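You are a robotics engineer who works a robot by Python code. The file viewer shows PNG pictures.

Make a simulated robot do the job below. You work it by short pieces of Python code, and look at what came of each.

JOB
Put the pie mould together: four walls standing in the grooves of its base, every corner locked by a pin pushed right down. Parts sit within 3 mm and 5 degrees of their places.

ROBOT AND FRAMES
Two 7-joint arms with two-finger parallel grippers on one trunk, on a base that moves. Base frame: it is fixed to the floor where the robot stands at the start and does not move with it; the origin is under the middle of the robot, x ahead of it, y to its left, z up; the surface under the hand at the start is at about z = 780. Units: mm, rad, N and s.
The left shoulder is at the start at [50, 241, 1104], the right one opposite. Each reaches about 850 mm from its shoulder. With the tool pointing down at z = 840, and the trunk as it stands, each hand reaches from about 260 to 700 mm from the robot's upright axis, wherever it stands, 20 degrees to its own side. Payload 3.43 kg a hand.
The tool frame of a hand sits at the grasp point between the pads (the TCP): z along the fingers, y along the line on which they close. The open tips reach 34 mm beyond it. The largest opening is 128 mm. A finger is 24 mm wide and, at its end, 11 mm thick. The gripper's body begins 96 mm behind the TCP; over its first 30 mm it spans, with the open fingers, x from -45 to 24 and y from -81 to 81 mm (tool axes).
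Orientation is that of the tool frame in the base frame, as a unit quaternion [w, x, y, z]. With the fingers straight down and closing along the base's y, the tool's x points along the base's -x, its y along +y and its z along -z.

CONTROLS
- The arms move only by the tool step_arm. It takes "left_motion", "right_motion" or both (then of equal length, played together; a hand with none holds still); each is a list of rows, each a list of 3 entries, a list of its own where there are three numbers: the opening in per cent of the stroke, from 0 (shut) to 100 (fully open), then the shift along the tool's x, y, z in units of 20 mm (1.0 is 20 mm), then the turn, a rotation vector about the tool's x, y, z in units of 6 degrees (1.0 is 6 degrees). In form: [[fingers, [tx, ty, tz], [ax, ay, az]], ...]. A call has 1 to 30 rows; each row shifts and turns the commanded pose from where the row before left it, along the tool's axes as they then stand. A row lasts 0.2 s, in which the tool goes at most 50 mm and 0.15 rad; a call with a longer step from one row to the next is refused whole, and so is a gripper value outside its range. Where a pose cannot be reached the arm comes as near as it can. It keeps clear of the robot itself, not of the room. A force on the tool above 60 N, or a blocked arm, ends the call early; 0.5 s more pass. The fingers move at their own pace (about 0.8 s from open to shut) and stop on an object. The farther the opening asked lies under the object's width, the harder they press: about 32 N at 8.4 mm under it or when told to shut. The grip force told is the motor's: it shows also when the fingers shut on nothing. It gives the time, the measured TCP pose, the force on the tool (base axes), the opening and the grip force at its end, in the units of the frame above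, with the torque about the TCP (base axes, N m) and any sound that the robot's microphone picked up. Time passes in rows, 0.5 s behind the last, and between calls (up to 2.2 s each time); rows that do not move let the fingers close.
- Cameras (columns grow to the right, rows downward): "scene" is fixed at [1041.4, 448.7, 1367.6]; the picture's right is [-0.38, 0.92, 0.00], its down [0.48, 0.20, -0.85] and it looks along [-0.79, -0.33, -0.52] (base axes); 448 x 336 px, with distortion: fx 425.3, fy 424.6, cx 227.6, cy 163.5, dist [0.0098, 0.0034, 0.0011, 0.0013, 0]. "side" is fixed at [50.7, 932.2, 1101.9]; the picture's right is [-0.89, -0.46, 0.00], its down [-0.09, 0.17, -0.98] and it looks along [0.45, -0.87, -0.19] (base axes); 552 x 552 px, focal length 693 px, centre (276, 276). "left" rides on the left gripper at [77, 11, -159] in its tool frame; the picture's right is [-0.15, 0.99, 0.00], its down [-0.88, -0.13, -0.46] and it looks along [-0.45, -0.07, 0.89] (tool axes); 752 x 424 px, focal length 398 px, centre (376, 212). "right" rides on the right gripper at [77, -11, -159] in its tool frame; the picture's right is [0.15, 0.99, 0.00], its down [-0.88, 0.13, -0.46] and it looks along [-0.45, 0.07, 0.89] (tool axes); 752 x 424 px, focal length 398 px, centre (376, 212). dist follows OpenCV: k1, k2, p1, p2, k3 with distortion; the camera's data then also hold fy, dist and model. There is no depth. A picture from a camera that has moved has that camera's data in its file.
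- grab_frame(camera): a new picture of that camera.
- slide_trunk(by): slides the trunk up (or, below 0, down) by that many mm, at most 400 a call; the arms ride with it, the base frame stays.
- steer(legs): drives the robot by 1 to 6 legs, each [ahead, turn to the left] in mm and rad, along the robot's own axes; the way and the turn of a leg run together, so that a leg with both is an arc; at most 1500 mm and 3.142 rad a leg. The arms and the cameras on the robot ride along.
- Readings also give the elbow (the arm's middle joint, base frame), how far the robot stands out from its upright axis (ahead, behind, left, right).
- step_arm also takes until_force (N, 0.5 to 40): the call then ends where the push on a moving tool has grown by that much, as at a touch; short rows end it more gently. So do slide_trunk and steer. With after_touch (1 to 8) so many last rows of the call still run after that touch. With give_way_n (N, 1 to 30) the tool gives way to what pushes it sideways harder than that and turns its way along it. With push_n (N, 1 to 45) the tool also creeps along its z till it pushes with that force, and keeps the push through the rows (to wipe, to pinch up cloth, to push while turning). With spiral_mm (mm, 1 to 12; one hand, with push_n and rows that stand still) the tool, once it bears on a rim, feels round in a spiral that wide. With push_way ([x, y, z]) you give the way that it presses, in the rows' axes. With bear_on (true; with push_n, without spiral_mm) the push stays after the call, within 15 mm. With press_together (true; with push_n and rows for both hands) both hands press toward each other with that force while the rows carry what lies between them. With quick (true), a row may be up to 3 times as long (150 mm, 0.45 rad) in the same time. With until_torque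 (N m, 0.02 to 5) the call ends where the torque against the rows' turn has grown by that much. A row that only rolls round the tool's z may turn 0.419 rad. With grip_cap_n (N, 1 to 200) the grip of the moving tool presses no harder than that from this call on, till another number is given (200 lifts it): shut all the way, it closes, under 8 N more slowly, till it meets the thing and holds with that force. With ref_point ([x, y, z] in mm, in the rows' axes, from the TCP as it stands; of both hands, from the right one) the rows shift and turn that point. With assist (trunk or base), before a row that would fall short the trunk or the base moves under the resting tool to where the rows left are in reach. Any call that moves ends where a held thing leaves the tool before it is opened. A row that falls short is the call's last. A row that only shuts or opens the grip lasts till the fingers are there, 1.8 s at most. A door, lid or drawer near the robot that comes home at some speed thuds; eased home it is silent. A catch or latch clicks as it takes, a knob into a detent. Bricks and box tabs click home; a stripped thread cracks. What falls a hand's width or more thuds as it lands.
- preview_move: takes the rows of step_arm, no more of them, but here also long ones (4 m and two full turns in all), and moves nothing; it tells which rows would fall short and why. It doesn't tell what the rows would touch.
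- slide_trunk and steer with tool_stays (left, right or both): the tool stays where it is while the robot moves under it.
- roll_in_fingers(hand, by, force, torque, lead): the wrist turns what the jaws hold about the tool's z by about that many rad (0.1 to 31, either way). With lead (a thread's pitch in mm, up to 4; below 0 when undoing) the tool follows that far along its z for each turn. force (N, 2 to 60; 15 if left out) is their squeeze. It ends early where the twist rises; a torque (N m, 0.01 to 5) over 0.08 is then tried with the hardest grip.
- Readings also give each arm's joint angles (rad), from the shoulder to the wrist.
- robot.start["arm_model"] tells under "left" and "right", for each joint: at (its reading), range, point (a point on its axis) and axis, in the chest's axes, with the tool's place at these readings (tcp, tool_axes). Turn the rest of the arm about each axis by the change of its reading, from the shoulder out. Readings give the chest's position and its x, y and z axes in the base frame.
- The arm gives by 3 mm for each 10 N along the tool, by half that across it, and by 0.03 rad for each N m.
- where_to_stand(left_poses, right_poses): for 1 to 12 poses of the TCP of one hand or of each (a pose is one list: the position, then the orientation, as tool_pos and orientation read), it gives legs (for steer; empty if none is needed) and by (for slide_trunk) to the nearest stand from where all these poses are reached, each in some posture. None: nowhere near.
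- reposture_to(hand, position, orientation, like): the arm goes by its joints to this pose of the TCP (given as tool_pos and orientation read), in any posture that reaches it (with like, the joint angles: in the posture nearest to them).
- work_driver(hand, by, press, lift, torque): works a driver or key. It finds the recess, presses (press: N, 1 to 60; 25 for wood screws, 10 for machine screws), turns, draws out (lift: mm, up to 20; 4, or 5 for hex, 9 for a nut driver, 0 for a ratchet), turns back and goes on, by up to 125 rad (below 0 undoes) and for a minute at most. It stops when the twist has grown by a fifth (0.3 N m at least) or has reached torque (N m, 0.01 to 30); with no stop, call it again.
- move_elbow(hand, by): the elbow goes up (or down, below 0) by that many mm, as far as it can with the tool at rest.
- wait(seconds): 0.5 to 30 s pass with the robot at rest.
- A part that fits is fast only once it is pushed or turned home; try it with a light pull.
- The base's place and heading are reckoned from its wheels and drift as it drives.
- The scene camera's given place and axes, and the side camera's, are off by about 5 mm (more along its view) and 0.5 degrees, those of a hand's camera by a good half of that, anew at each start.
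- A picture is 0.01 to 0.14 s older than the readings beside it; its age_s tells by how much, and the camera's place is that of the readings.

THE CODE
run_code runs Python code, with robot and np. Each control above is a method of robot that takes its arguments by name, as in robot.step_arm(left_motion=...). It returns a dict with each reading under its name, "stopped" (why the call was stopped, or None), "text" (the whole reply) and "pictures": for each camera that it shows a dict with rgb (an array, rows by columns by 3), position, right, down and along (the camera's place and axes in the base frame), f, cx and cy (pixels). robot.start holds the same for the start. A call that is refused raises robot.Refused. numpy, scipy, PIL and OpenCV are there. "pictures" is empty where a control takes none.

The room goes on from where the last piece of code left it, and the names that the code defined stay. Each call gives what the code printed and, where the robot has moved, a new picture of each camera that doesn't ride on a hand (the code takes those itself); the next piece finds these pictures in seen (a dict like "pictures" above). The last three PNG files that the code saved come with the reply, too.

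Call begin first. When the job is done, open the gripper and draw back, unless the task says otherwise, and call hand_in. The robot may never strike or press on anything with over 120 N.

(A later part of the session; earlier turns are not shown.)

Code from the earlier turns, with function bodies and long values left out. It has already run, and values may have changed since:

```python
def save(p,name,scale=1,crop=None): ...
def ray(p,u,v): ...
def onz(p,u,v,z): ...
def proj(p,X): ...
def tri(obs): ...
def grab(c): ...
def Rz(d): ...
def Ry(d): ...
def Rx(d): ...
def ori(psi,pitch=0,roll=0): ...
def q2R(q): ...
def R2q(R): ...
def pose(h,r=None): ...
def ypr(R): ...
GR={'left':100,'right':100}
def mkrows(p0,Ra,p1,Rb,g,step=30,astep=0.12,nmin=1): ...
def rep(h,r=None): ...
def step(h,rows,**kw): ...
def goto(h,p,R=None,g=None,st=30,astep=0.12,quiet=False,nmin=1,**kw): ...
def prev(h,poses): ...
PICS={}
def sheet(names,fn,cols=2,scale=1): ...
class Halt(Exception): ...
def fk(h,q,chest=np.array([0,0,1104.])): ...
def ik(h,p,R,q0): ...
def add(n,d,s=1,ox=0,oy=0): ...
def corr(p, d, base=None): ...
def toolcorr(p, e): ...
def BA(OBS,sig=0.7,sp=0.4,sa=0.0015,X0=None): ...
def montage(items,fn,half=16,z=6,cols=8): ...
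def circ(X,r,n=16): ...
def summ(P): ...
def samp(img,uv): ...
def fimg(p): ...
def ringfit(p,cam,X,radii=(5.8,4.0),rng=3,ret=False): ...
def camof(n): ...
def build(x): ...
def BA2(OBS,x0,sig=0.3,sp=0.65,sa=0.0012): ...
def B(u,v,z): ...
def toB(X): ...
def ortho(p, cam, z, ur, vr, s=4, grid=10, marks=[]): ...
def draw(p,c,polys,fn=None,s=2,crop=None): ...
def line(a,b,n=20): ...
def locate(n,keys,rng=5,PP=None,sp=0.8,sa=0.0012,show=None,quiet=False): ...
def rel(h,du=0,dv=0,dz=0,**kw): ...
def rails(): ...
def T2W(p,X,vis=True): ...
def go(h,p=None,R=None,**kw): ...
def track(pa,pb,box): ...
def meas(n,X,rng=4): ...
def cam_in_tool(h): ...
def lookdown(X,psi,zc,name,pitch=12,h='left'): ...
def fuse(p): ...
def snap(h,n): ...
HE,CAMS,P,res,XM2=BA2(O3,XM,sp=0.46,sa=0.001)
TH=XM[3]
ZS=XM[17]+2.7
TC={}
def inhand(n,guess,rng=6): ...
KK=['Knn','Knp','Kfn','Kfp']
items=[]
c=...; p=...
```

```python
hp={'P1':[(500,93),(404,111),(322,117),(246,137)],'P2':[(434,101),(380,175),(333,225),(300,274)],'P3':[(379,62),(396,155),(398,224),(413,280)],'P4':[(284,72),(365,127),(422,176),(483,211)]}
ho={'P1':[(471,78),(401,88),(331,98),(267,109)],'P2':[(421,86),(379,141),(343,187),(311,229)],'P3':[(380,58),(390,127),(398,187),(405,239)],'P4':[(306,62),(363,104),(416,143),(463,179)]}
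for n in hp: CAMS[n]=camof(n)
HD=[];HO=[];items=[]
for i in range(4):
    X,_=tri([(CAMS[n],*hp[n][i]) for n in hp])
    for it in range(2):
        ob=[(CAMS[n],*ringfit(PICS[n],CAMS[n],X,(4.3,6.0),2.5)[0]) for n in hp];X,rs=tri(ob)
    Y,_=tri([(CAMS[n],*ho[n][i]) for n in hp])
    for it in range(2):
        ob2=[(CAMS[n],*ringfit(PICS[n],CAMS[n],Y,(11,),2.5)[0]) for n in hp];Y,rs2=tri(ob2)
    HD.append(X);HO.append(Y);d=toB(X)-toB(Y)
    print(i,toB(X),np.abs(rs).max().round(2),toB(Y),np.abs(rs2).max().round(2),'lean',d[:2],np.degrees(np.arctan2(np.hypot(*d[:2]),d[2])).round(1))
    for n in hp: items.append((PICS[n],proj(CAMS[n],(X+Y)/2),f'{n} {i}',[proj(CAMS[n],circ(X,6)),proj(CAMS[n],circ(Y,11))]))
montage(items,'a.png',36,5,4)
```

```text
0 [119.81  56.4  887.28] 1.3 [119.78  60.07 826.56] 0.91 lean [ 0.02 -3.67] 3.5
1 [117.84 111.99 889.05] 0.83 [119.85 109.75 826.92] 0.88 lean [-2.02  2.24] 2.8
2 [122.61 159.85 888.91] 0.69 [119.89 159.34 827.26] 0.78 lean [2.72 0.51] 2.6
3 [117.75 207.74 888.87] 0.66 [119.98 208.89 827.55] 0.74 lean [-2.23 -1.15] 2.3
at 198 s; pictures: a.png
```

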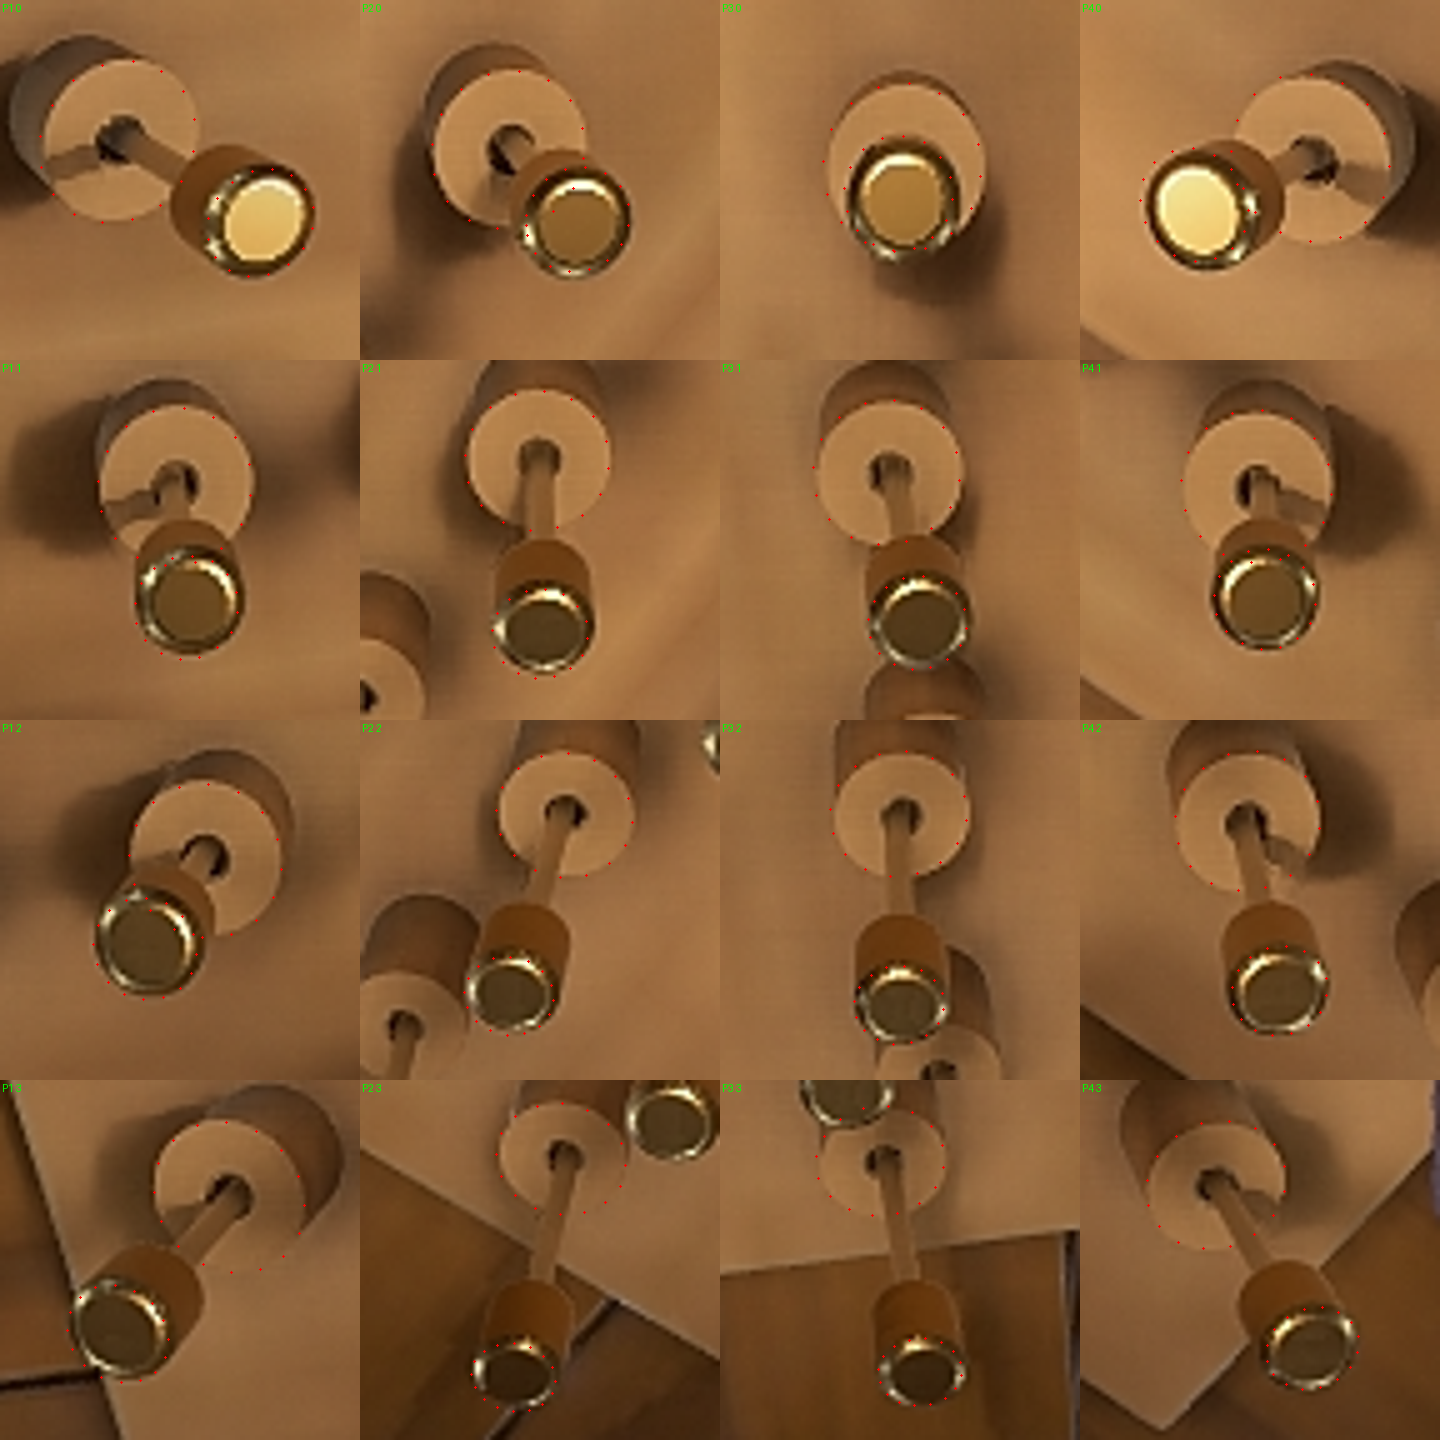

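```python
go('left',B(120,59.5,945),ori(TH+180),g=25,settle=1)
go('left',B(120,59.5,909),st=10,settle=2)
p=snap('left','p0a');c=camof('p0a');print(toB(p['tp']))
draw(p,c,[circ(HD[0],6),circ(HO[0],11)],'a.png',5,(300,60,460,260))
save(grab('side'),'b.png',6,(80,290,200,450))
```

```text
left t 202.8 pos [510.8 370.2 944.6] err [-0.08 -1.65 -0.4 ] aerr [ 0.11  0.01 -0.12] F [0.8, 0.7, 1.1] T [0.03, -0.04, 0.0] w 32.3 0.0 j7 0.705
left t 204.0 pos [512.1 371.6 908.1] err [ 1.22 -0.25 -0.9 ] aerr [ 0.11  0.01 -0.12] F [-0.5, 0.1, -1.1] T [0.02, -0.02, -0.03] w 32.3 0.1 j7 0.707
[121.18  59.04 907.81]
at 204 s; pictures: scene, side, a.png, b.png
```

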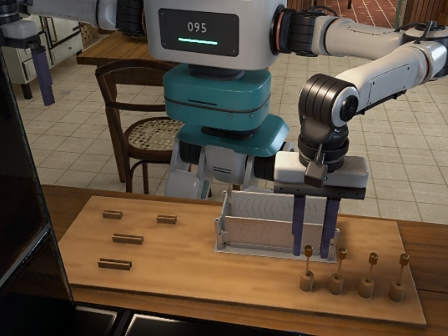

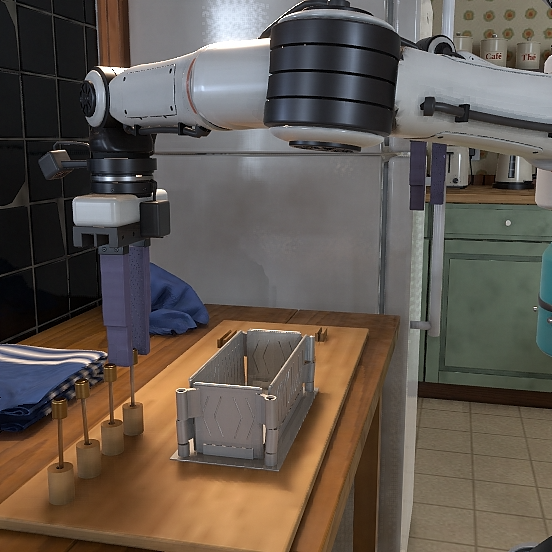

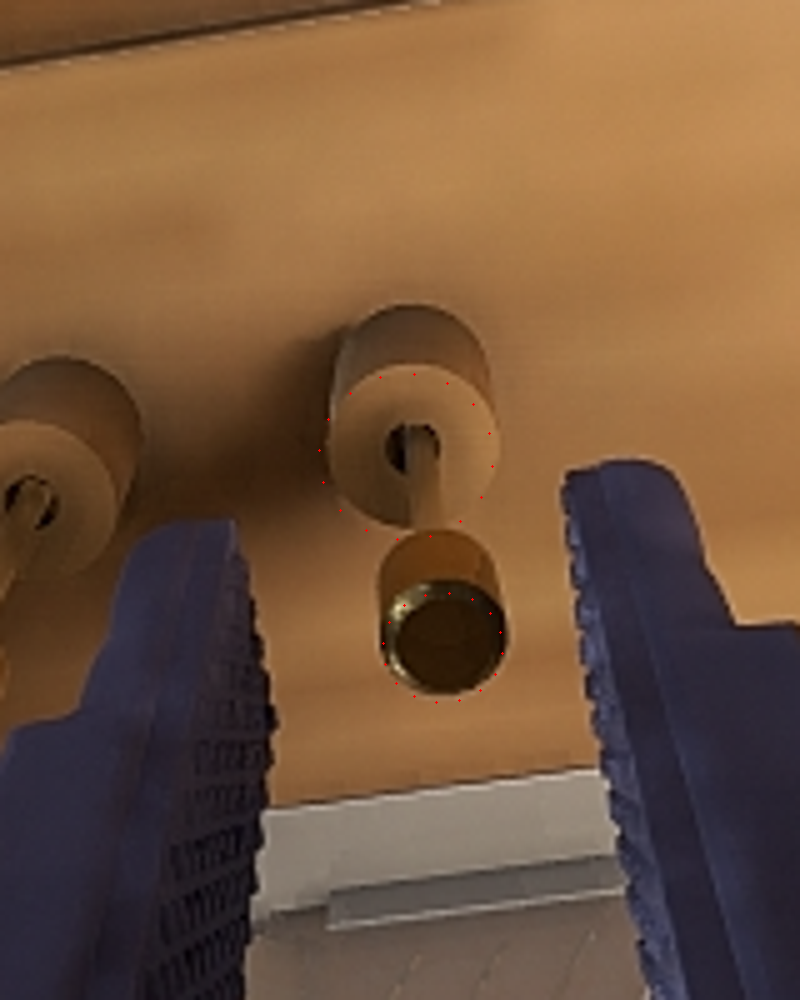

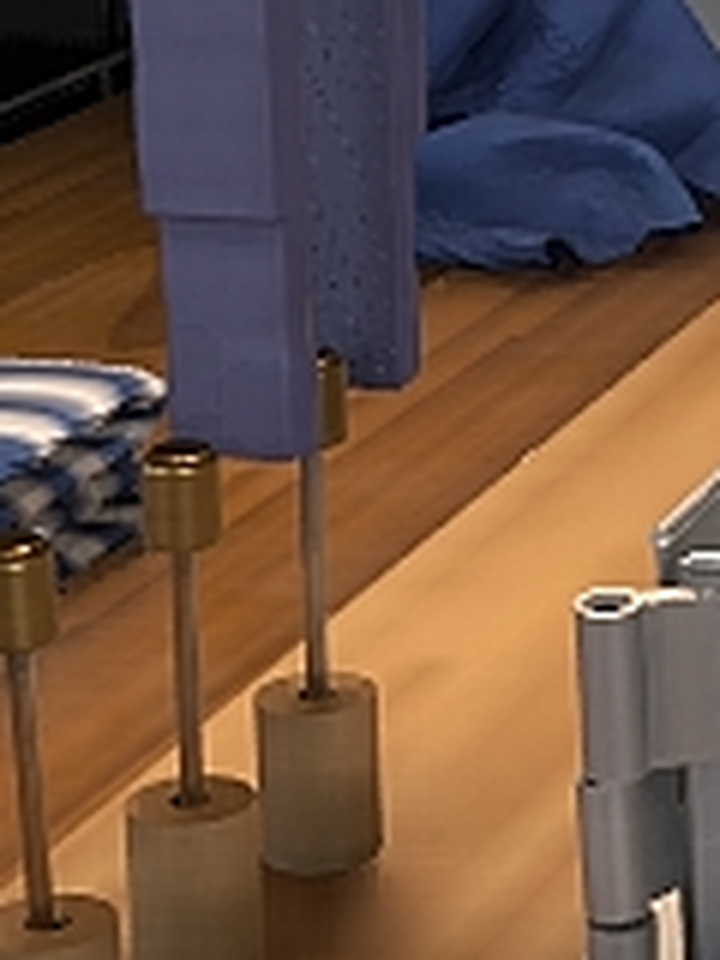

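```python
rel('left',dz=-1,dv=0.3)
go('left',g=0,settle=0);go('left',settle=2)
p=snap('left','p0b');print(toB(p['tp']))
rel('left',dz=40,st=5)
rel('left',dz=50,st=20,settle=2)
p=snap('left','p0c');print(toB(p['tp']))
zt=PICS['p0b']['tp'][2]-888.3
a=[draw(PICS[n],TC['left'],[circ(np.array([0,0,zt]),6),line([0,0,zt+16],[0,0,zt+86],8)],None,10,(350,110,410,210)) for n in('p0b','p0c')]
save(np.hstack(a),'a.png')
save(grab('side'),'b.png',6,(80,210,200,370))
```

```text
left t 204.6 pos [511.9 370.5 906.7] err [ 1.09 -1.64 -1.3 ] aerr [ 0.11  0.01 -0.12] F [-0.1, -0.4, 0.4] T [0.0, -0.01, 0.02] w 32.3 0.0 j7 0.709
left t 205.3 pos [511.9 370.6 906.6] err [ 1.09 -1.54 -1.4 ] aerr [ 0.11  0.01 -0.12] F [0.1, -0.5, -0.7] T [-0.03, 0.0, 0.0] w 11.3 32.1 j7 0.709
left t 206.0 pos [511.9 370.6 906.6] err [ 1.09 -1.54 -1.4 ] aerr [ 0.11  0.01 -0.12] F [0.0, 0.1, -0.9] T [-0.01, 0.0, 0.0] w 11.3 31.7 j7 0.709
[121.61  58.54 906.49]
left t 208.0 pos [511.7 371.7 945.7] err [ 0.89 -0.44 -2.3 ] aerr [ 0.11  0.01 -0.12] F [0.5, 0.1, -0.8] T [0.01, -0.04, 0.02] w 11.3 31.4 j7 0.702
left t 209.1 pos [512.9 370.6 996.1] err [ 2.09 -1.54 -1.9 ] aerr [ 0.11  0.01 -0.23] F [0.0, -0.1, -0.6] T [0.02, 0.0, -0.01] w 11.3 32.2 j7 0.684
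[121.58  58.49 996.17]
at 209 s; pictures: scene, side, a.png, b.png
```

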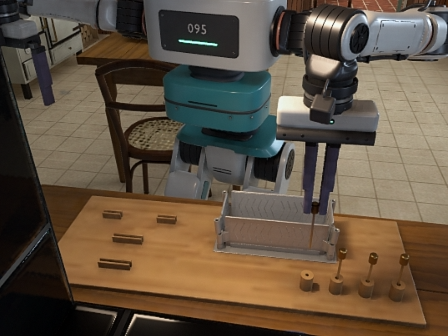

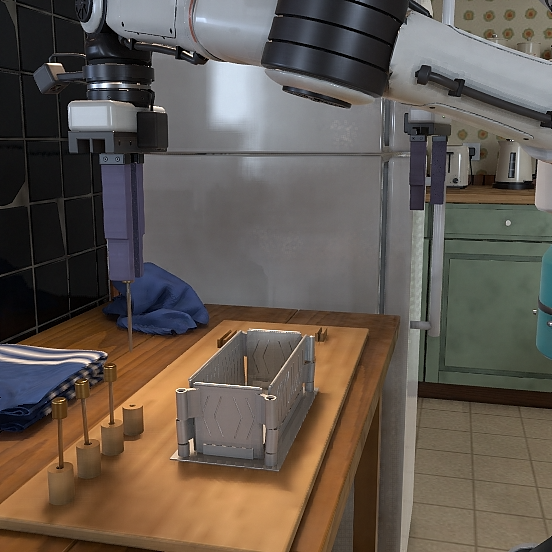

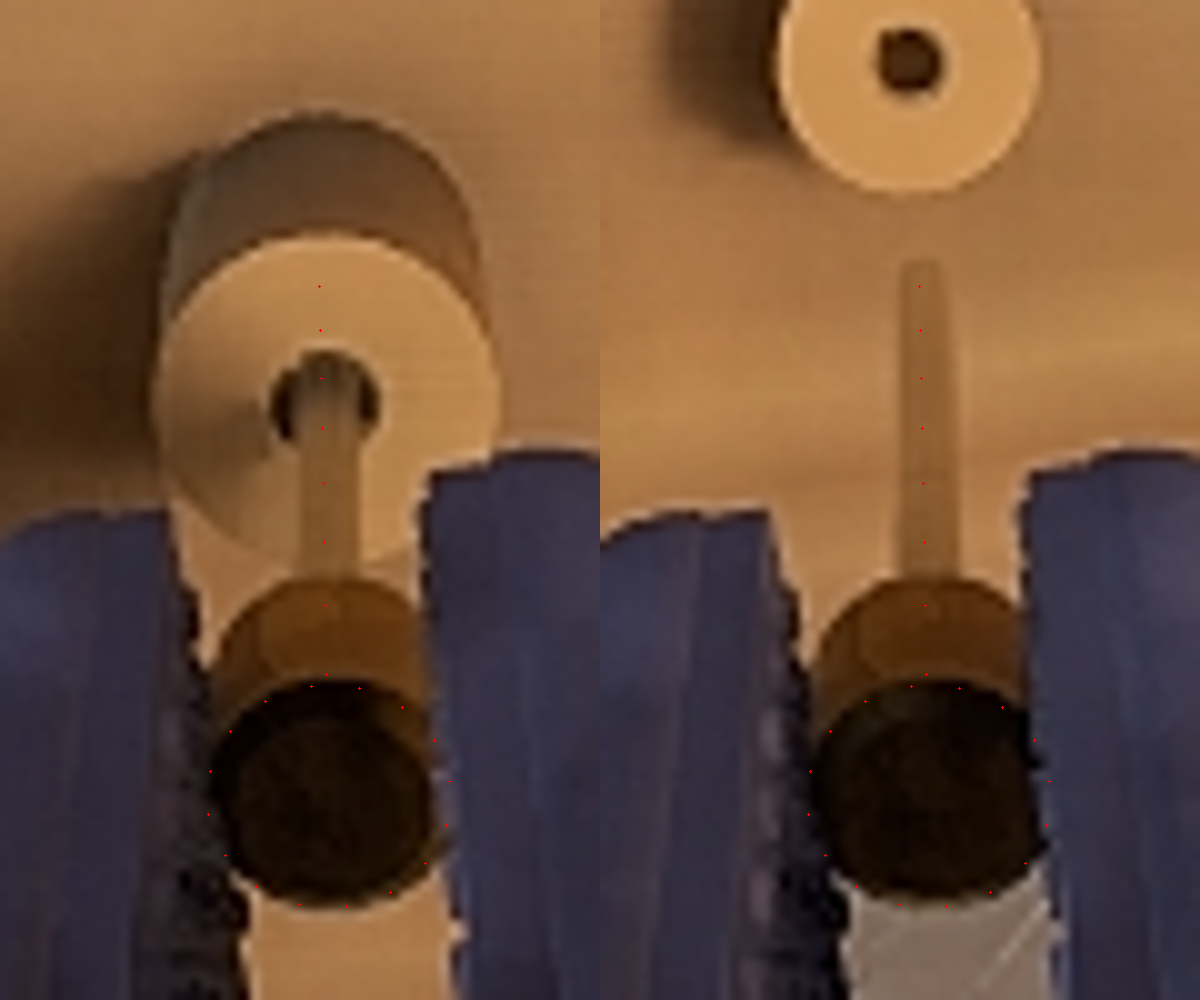

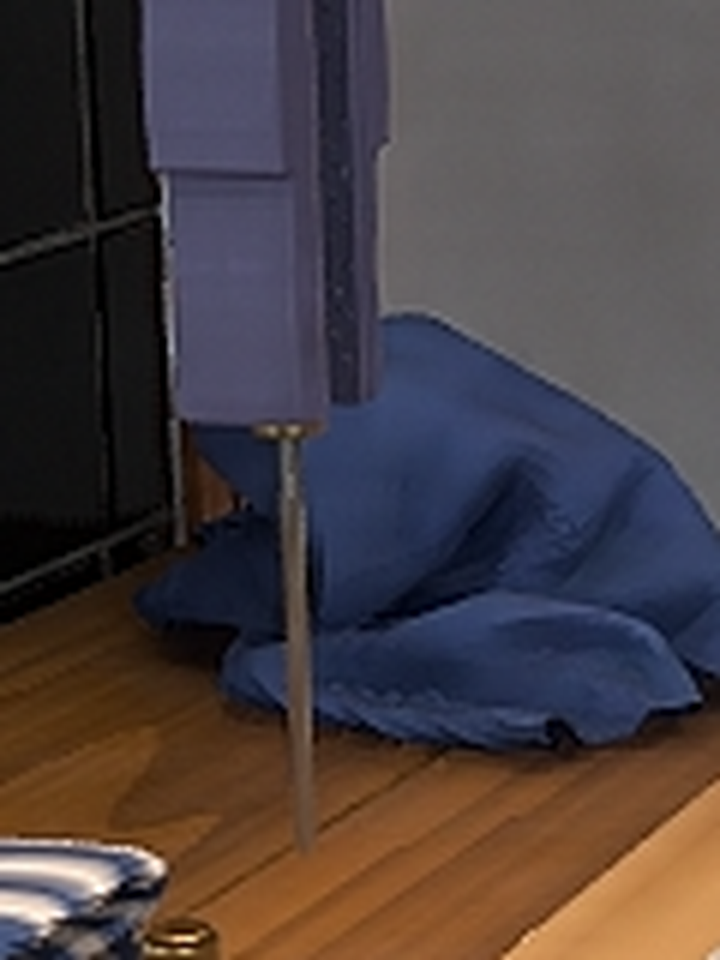

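```python
tipz=zt+91;tip=np.array([-0.8,0.2,tipz]);print(tipz)
def hole_in_tool(n,Xg,rng=5,show=None):
    p=PICS[n];c=corr(p,HE['left'])
    uv,s=ringfit(p,c,Xg,(5.5,3.7),rng);X=onz(c,*uv,Xg[2]);uv,s=ringfit(p,c,X,(5.5,3.7),1);X=onz(c,*uv,Xg[2])
    T=T2W(p,tip,False);d=toB(X)-toB(T)
    print(n,'hole',toB(X),'tip',toB(T),'hole-tip',d)
    if show:
        u=proj(c,X).astype(int)
        draw(p,c,[circ(X,5.5),X,T,circ(T,1.2,6)],show,12,(u[0]-30,u[1]-25,u[0]+30,u[1]+35))
    return d
R=ori(TH+135)
go('left',B(44.5,-109.3,ZS+25)-R@tip,R,settle=1)
go('left',B(44.5,-109.3,ZS+10)-R@tip,R,st=5,settle=2)
snap('left','p0d');d=hole_in_tool('p0d',B(44.5,-109.3,ZS),show='a.png')
save(grab('side'),'b.png',8,(200,240,300,350))
save(grab('scene'),'c.png',10,(185,165,265,255))
```

```text
109.1923988028177
left t 211.0 pos [ 479.3  188.7 1001.7] err [ 0.01 -0.85  0.06] aerr [-0.33  0.09 -0.11] F [-0.1, -0.5, -0.1] T [0.0, 0.01, 0.01] w 11.3 32.0 j7 0.407
left t 212.1 pos [479.8 189.  986.1] err [ 0.51 -0.55 -0.54] aerr [-0.22  0.06  0.03] F [0.0, 0.5, 0.4] T [-0.04, 0.0, 0.02] w 11.3 32.1 j7 0.412
p0d hole [  45.2  -110.24  867.45] tip [  45.06 -110.86  877.11] hole-tip [ 0.14  0.62 -9.66]
at 212 s; pictures: scene, side, a.png, b.png, c.png
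```

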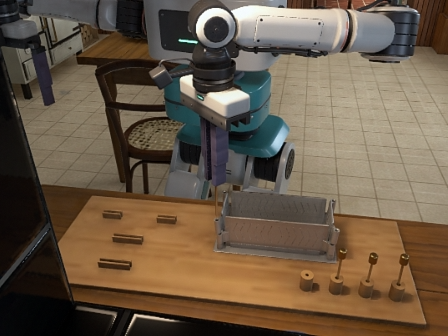

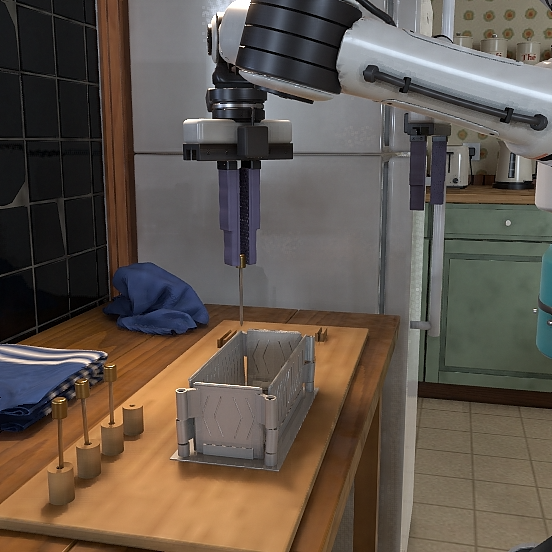

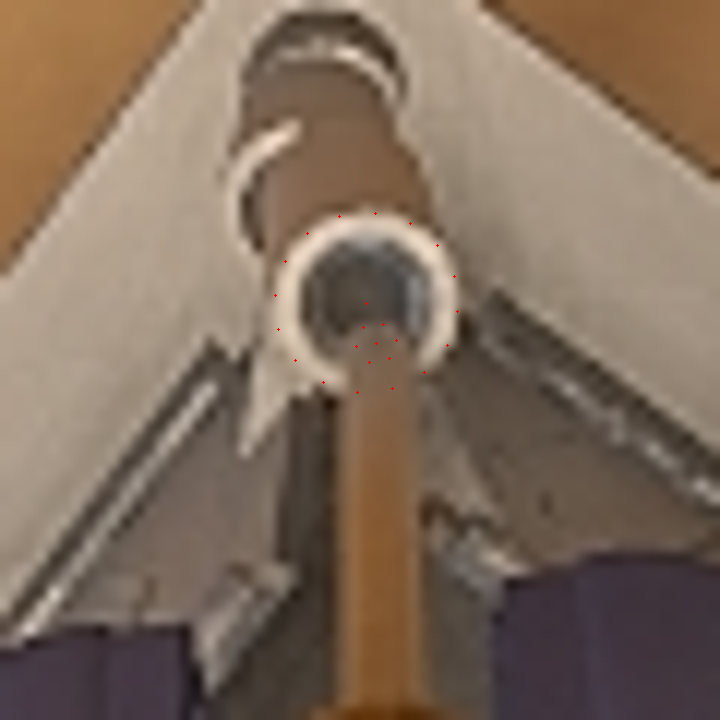

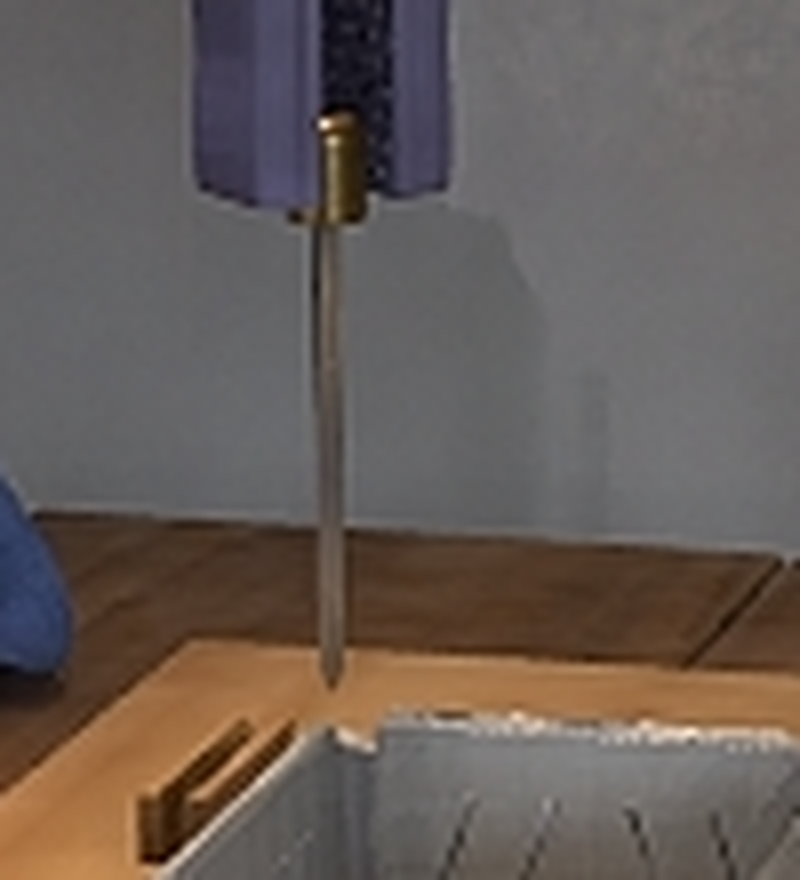

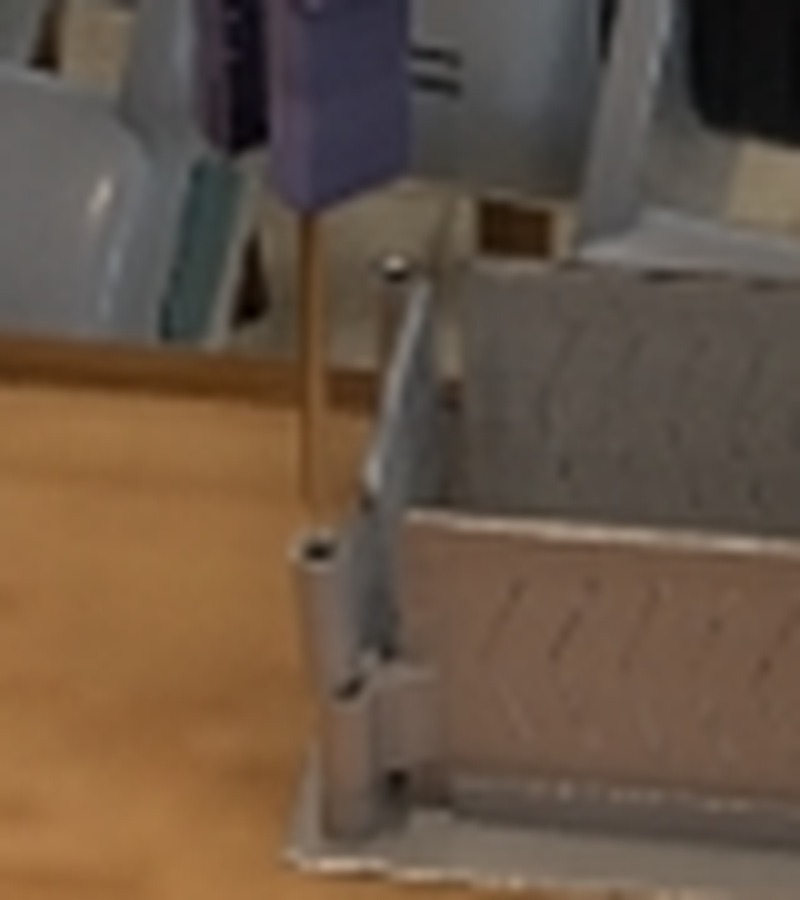

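```python
r=rel('left',dv=1.0,dz=-22,st=1.5,settle=0,until_force=4)
assert not r['stopped']
r=rel('left',du=0.1,dv=3.9,dz=-6,st=1,settle=1,until_force=5)
p=snap('left','p0e');print('tip',toB(T2W(p,tip,False)))
c=camof('p0e')
def cornerview(n,u,v,fn):
    p=PICS[n];c=camof(n);q=proj(c,B(u,v,835)).astype(int)
    return draw(p,c,[circ(B(u,v,z),5.5) for z in(798.7,ZS)],fn,10,(q[0]-35,q[1]-40,q[0]+35,q[1]+50))
cornerview('p0e',45,-105,'a.png')
save(grab('scene'),'c.png',10,(185,165,265,255))
```

```text
left t 215.5 pos [481.2 189.4 963.2] err [ 2.15 -1.12 -1.44] aerr [-0.22  0.06  0.03] F [-0.2, 0.6, 0.7] T [0.03, 0.02, 0.01] w 11.3 31.7 j7 0.419
left t 217.5 pos [479.2 194.7 957.2] err [ 1.    0.37 -1.44] aerr [-0.25 -0.05  0.03] F [-0.9, -0.5, 1.0] T [0.02, -0.01, 0.0] w 11.3 32.2 j7 0.415
tip [  46.27 -105.66  847.81]
at 218 s; pictures: scene, side, a.png, c.png
```

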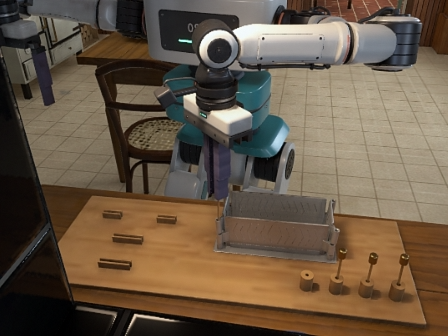

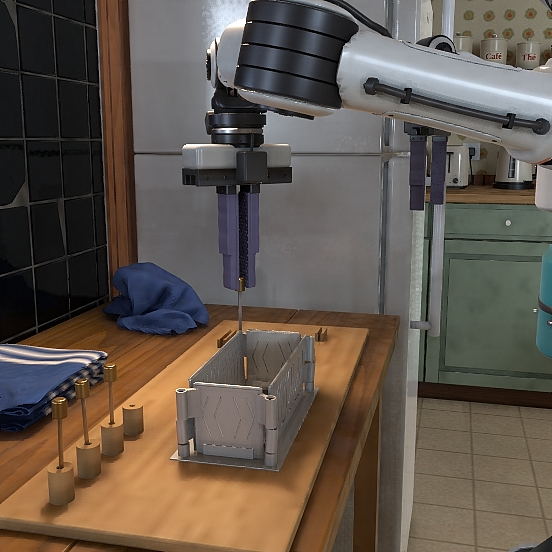

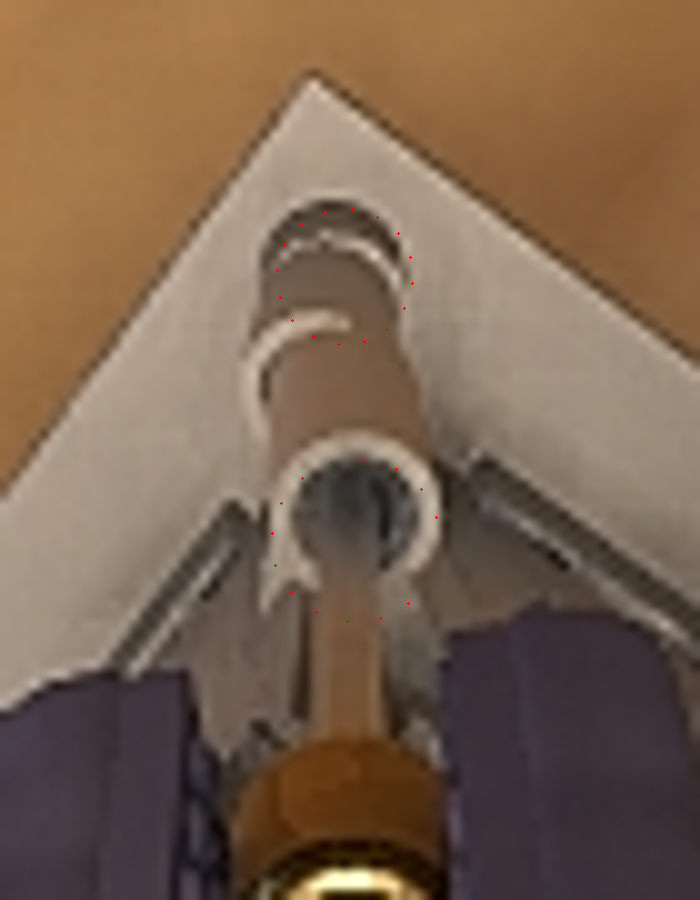

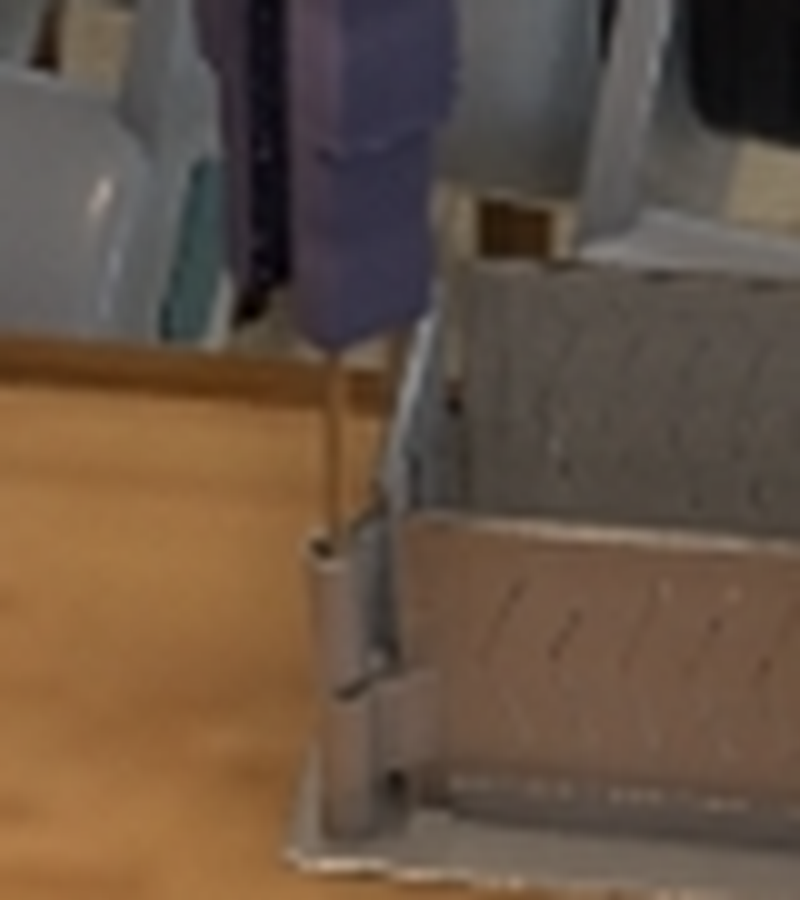

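```python
rel('left',dv=0.4,settle=0,quiet=True)
r=rel('left',dz=-56,st=2,settle=0,until_force=7)
p=snap('left','p0f');print('tip',toB(T2W(p,tip,False)))
cornerview('p0f',45,-105,'a.png')
save(grab('scene'),'c.png',10,(185,165,265,255))
save(grab('side'),'b.png',8,(200,270,300,380))
```

```text
STOPPED stopped in row 27 (left hand): the force on the tool changed by as much as was asked; the commanded pose now lies on the row's line, as far along as the tool got
left t 224.1 pos [480.4 192.8 909.4] err [ 2.3  -1.92  6.76] aerr [-0.36 -0.02  0.03] F [0.1, -0.2, 0.5] T [0.0, 0.0, 0.04] w 11.3 32.2 j7 0.422
tip [  46.37 -106.27  799.73]
at 224 s; pictures: scene, side, a.png, c.png, b.png
```

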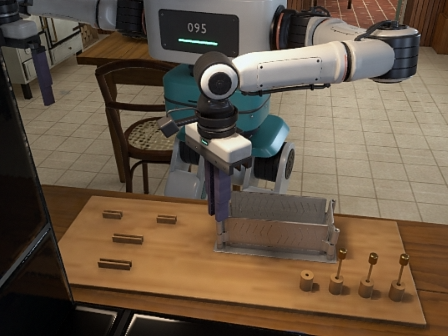

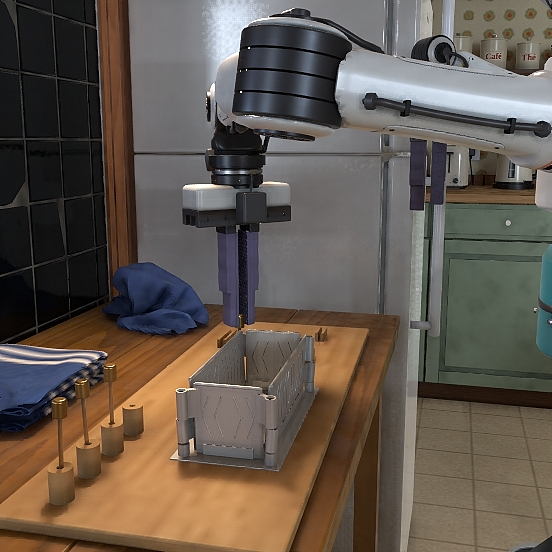

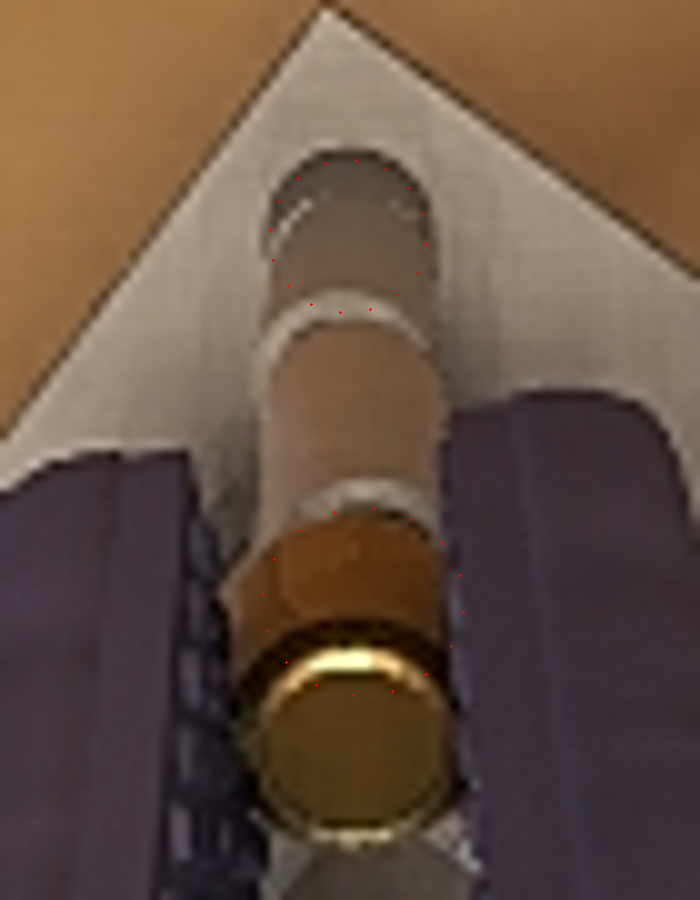

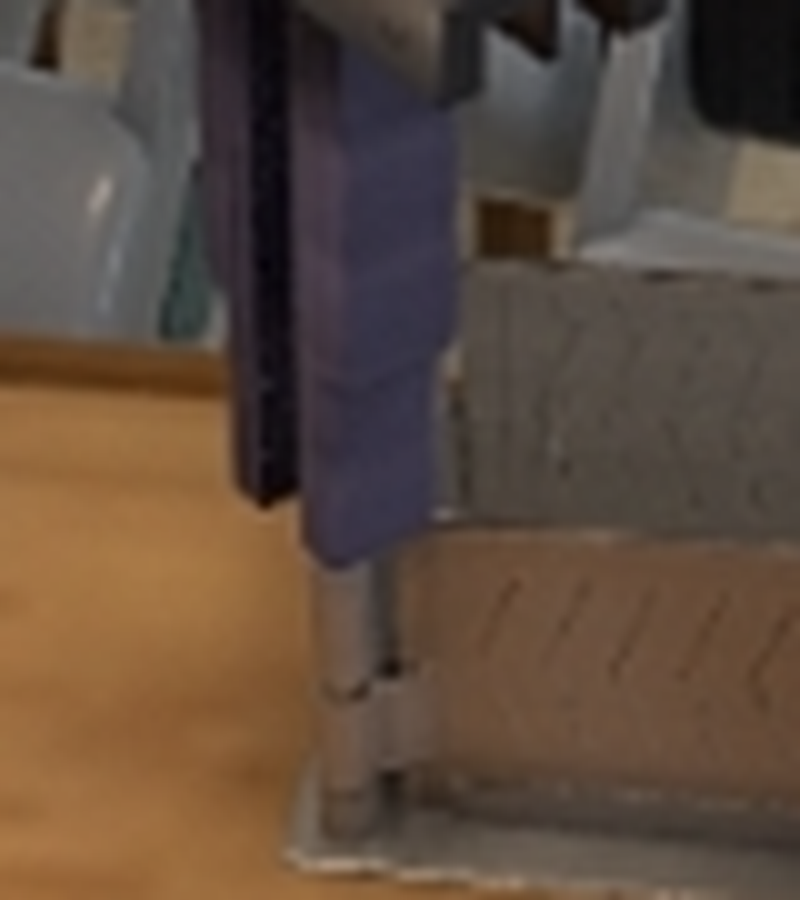

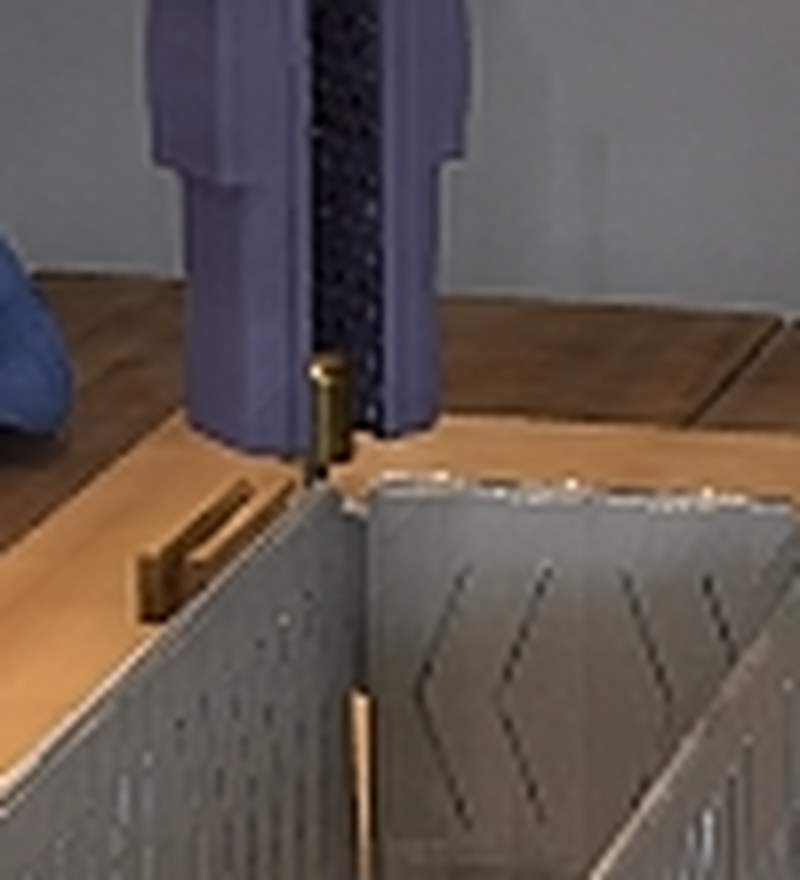

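```python
print(track(PICS['p0d'],PICS['p0f'],(372,178,394,202)))
r=rel('left',dz=-8,st=1,settle=0,until_force=15)
p=snap('left','p0g');print('tip',toB(T2W(p,tip,False)))
a=[draw(PICS[n],TC['left'],[circ(np.array([0,0,zt]),6)],None,8,(350,100,410,215)) for n in('p0d','p0f','p0g')]
save(np.hstack(a),'a.png')
```

```text
[-0.08 -0.01]
left t 225.8 pos [481.9 192.5 908. ] err [ 3.8  -2.22  6.6 ] aerr [ 0.19 -0.17  0.03] F [-0.6, 0.0, 15.7] T [0.01, 0.05, 0.0] w 11.3 32.2 j7 0.426
tip [  47.68 -107.11  797.94]
at 226 s; pictures: scene, side, a.png
```

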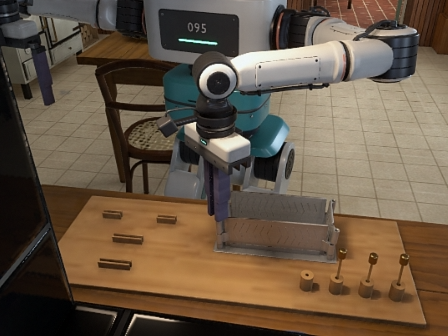

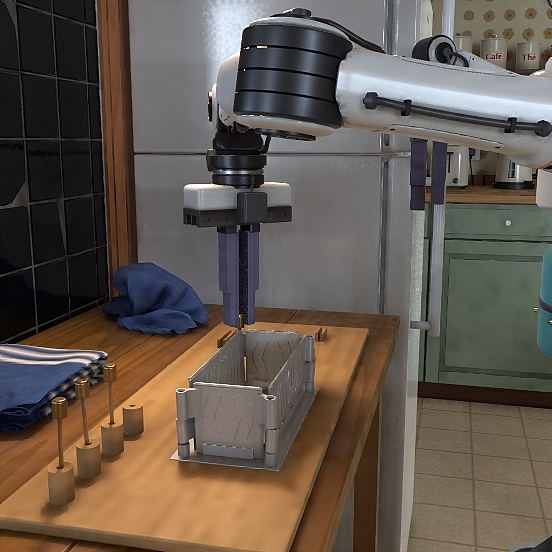

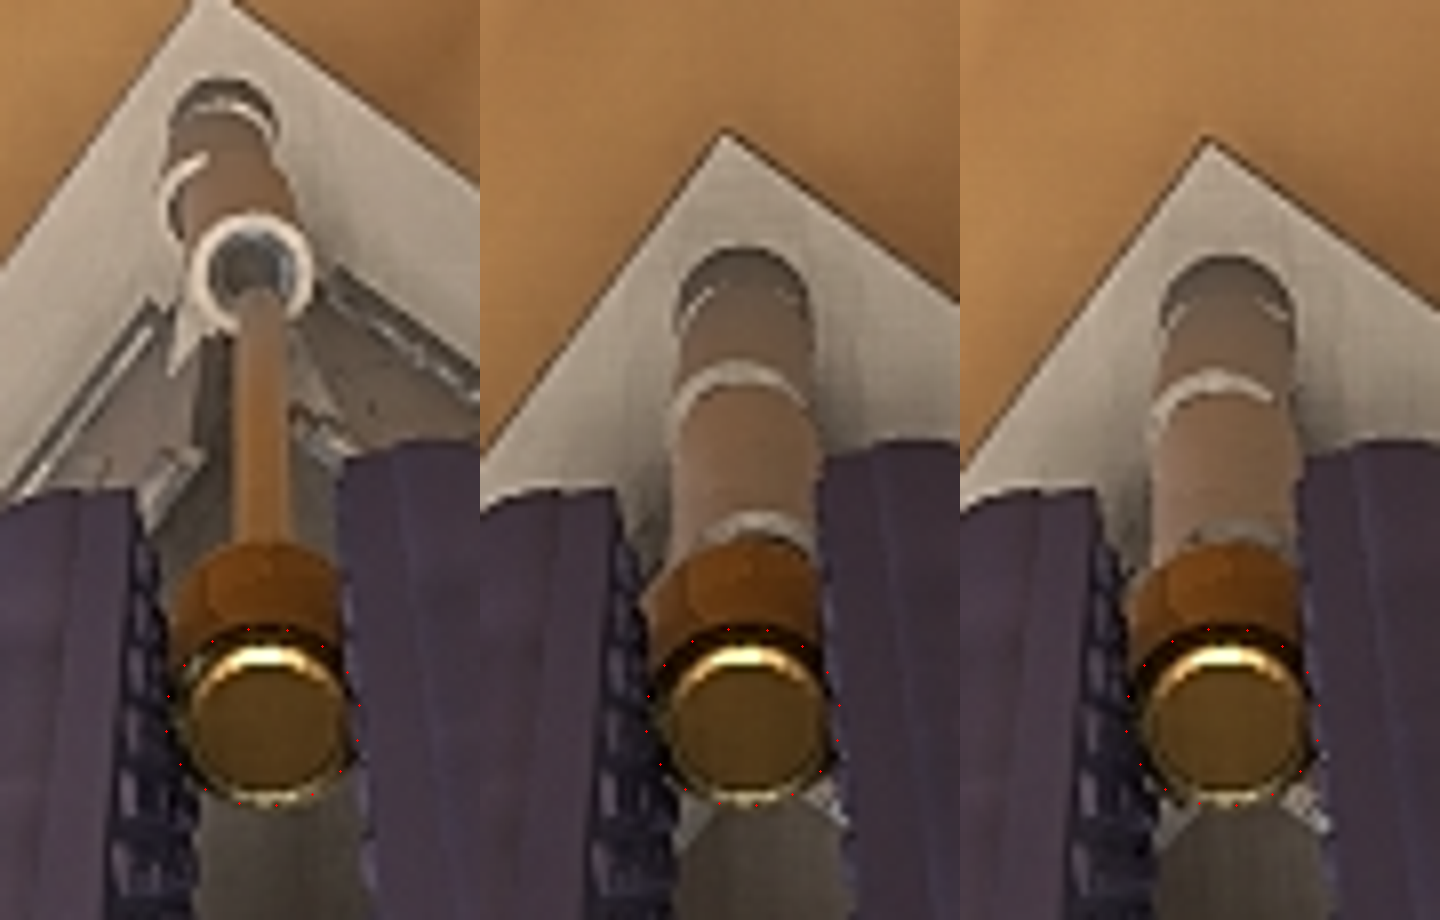

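```python
rel('left',dz=6,st=2,settle=1)
go('left',g=16,settle=1);go('left',g=25,settle=1)
rel('left',dz=50,st=15)
save(grab('scene'),'c.png',10,(185,165,265,255))
p=snap('left','p0h');cornerview('p0h',45,-105,'b.png')
# pin 1 leans toward (-0.67,0.74): closing axis along it -> psi = TH+42
go('left',B(100,60,960),ori(TH+80),settle=0)
go('left',B(119.7,110.3,945),ori(TH+42),settle=1)
go('left',B(119.7,110.3,908),st=10,settle=2)
p=snap('left','p1a');c=camof('p1a');print(toB(p['tp']))
draw(p,c,[circ(HD[1],6),circ(HO[1],11)],'a.png',5,(300,60,460,260));
```

```text
left t 226.7 pos [479.6 192.1 907.8] err [ 1.5  -2.62  0.4 ] aerr [-0.17 -0.19  0.03] F [0.3, -1.9, 3.6] T [-0.15, -0.06, -0.03] w 11.3 31.6 j7 0.424
left t 227.7 pos [479.5 194.1 906.7] err [ 1.4  -0.62 -0.7 ] aerr [-0.17 -0.19  0.03] F [-1.0, 0.1, 0.2] T [0.02, 0.0, -0.01] w 20.2 0.1 j7 0.428
left t 228.7 pos [479.5 194.1 906.9] err [ 1.4  -0.62 -0.5 ] aerr [-0.17 -0.19  0.03] F [-0.1, -0.1, 0.0] T [0.03, 0.02, -0.04] w 31.5 0.1 j7 0.428
left t 229.9 pos [477.8 193.6 960.1] err [-0.3  -1.12  2.7 ] aerr [-0.28 -0.16  0.03] F [-0.3, 0.1, 0.2] T [-0.02, 0.0, 0.03] w 31.5 0.1 j7 0.417
left t 232.1 pos [492.2 366.7 960.3] err [ 0.84 -0.79  0.3 ] aerr [-0.17  0.16  0.36] F [-0.2, 0.1, 0.7] T [0.01, -0.02, -0.01] w 31.5 0.1 j7 -0.991
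left t 233.7 pos [499.9 420.4 943.8] err [ 1.61 -0.66 -1.2 ] aerr [-0.15  0.05 -0.22] F [0.1, 0.7, 0.6] T [-0.02, -0.01, 0.0] w 31.5 0.1 j7 -1.817
left t 235.0 pos [500.6 420.  906.5] err [ 2.31 -1.06 -1.5 ] aerr [-0.05  0.1   0.04] F [-0.5, -0.7, 0.0] T [-0.01, 0.02, -0.01] w 31.5 0.0 j7 -1.81
[121.68 108.74 906.88]
at 235 s; pictures: scene, side, c.png, b.png, a.png
```

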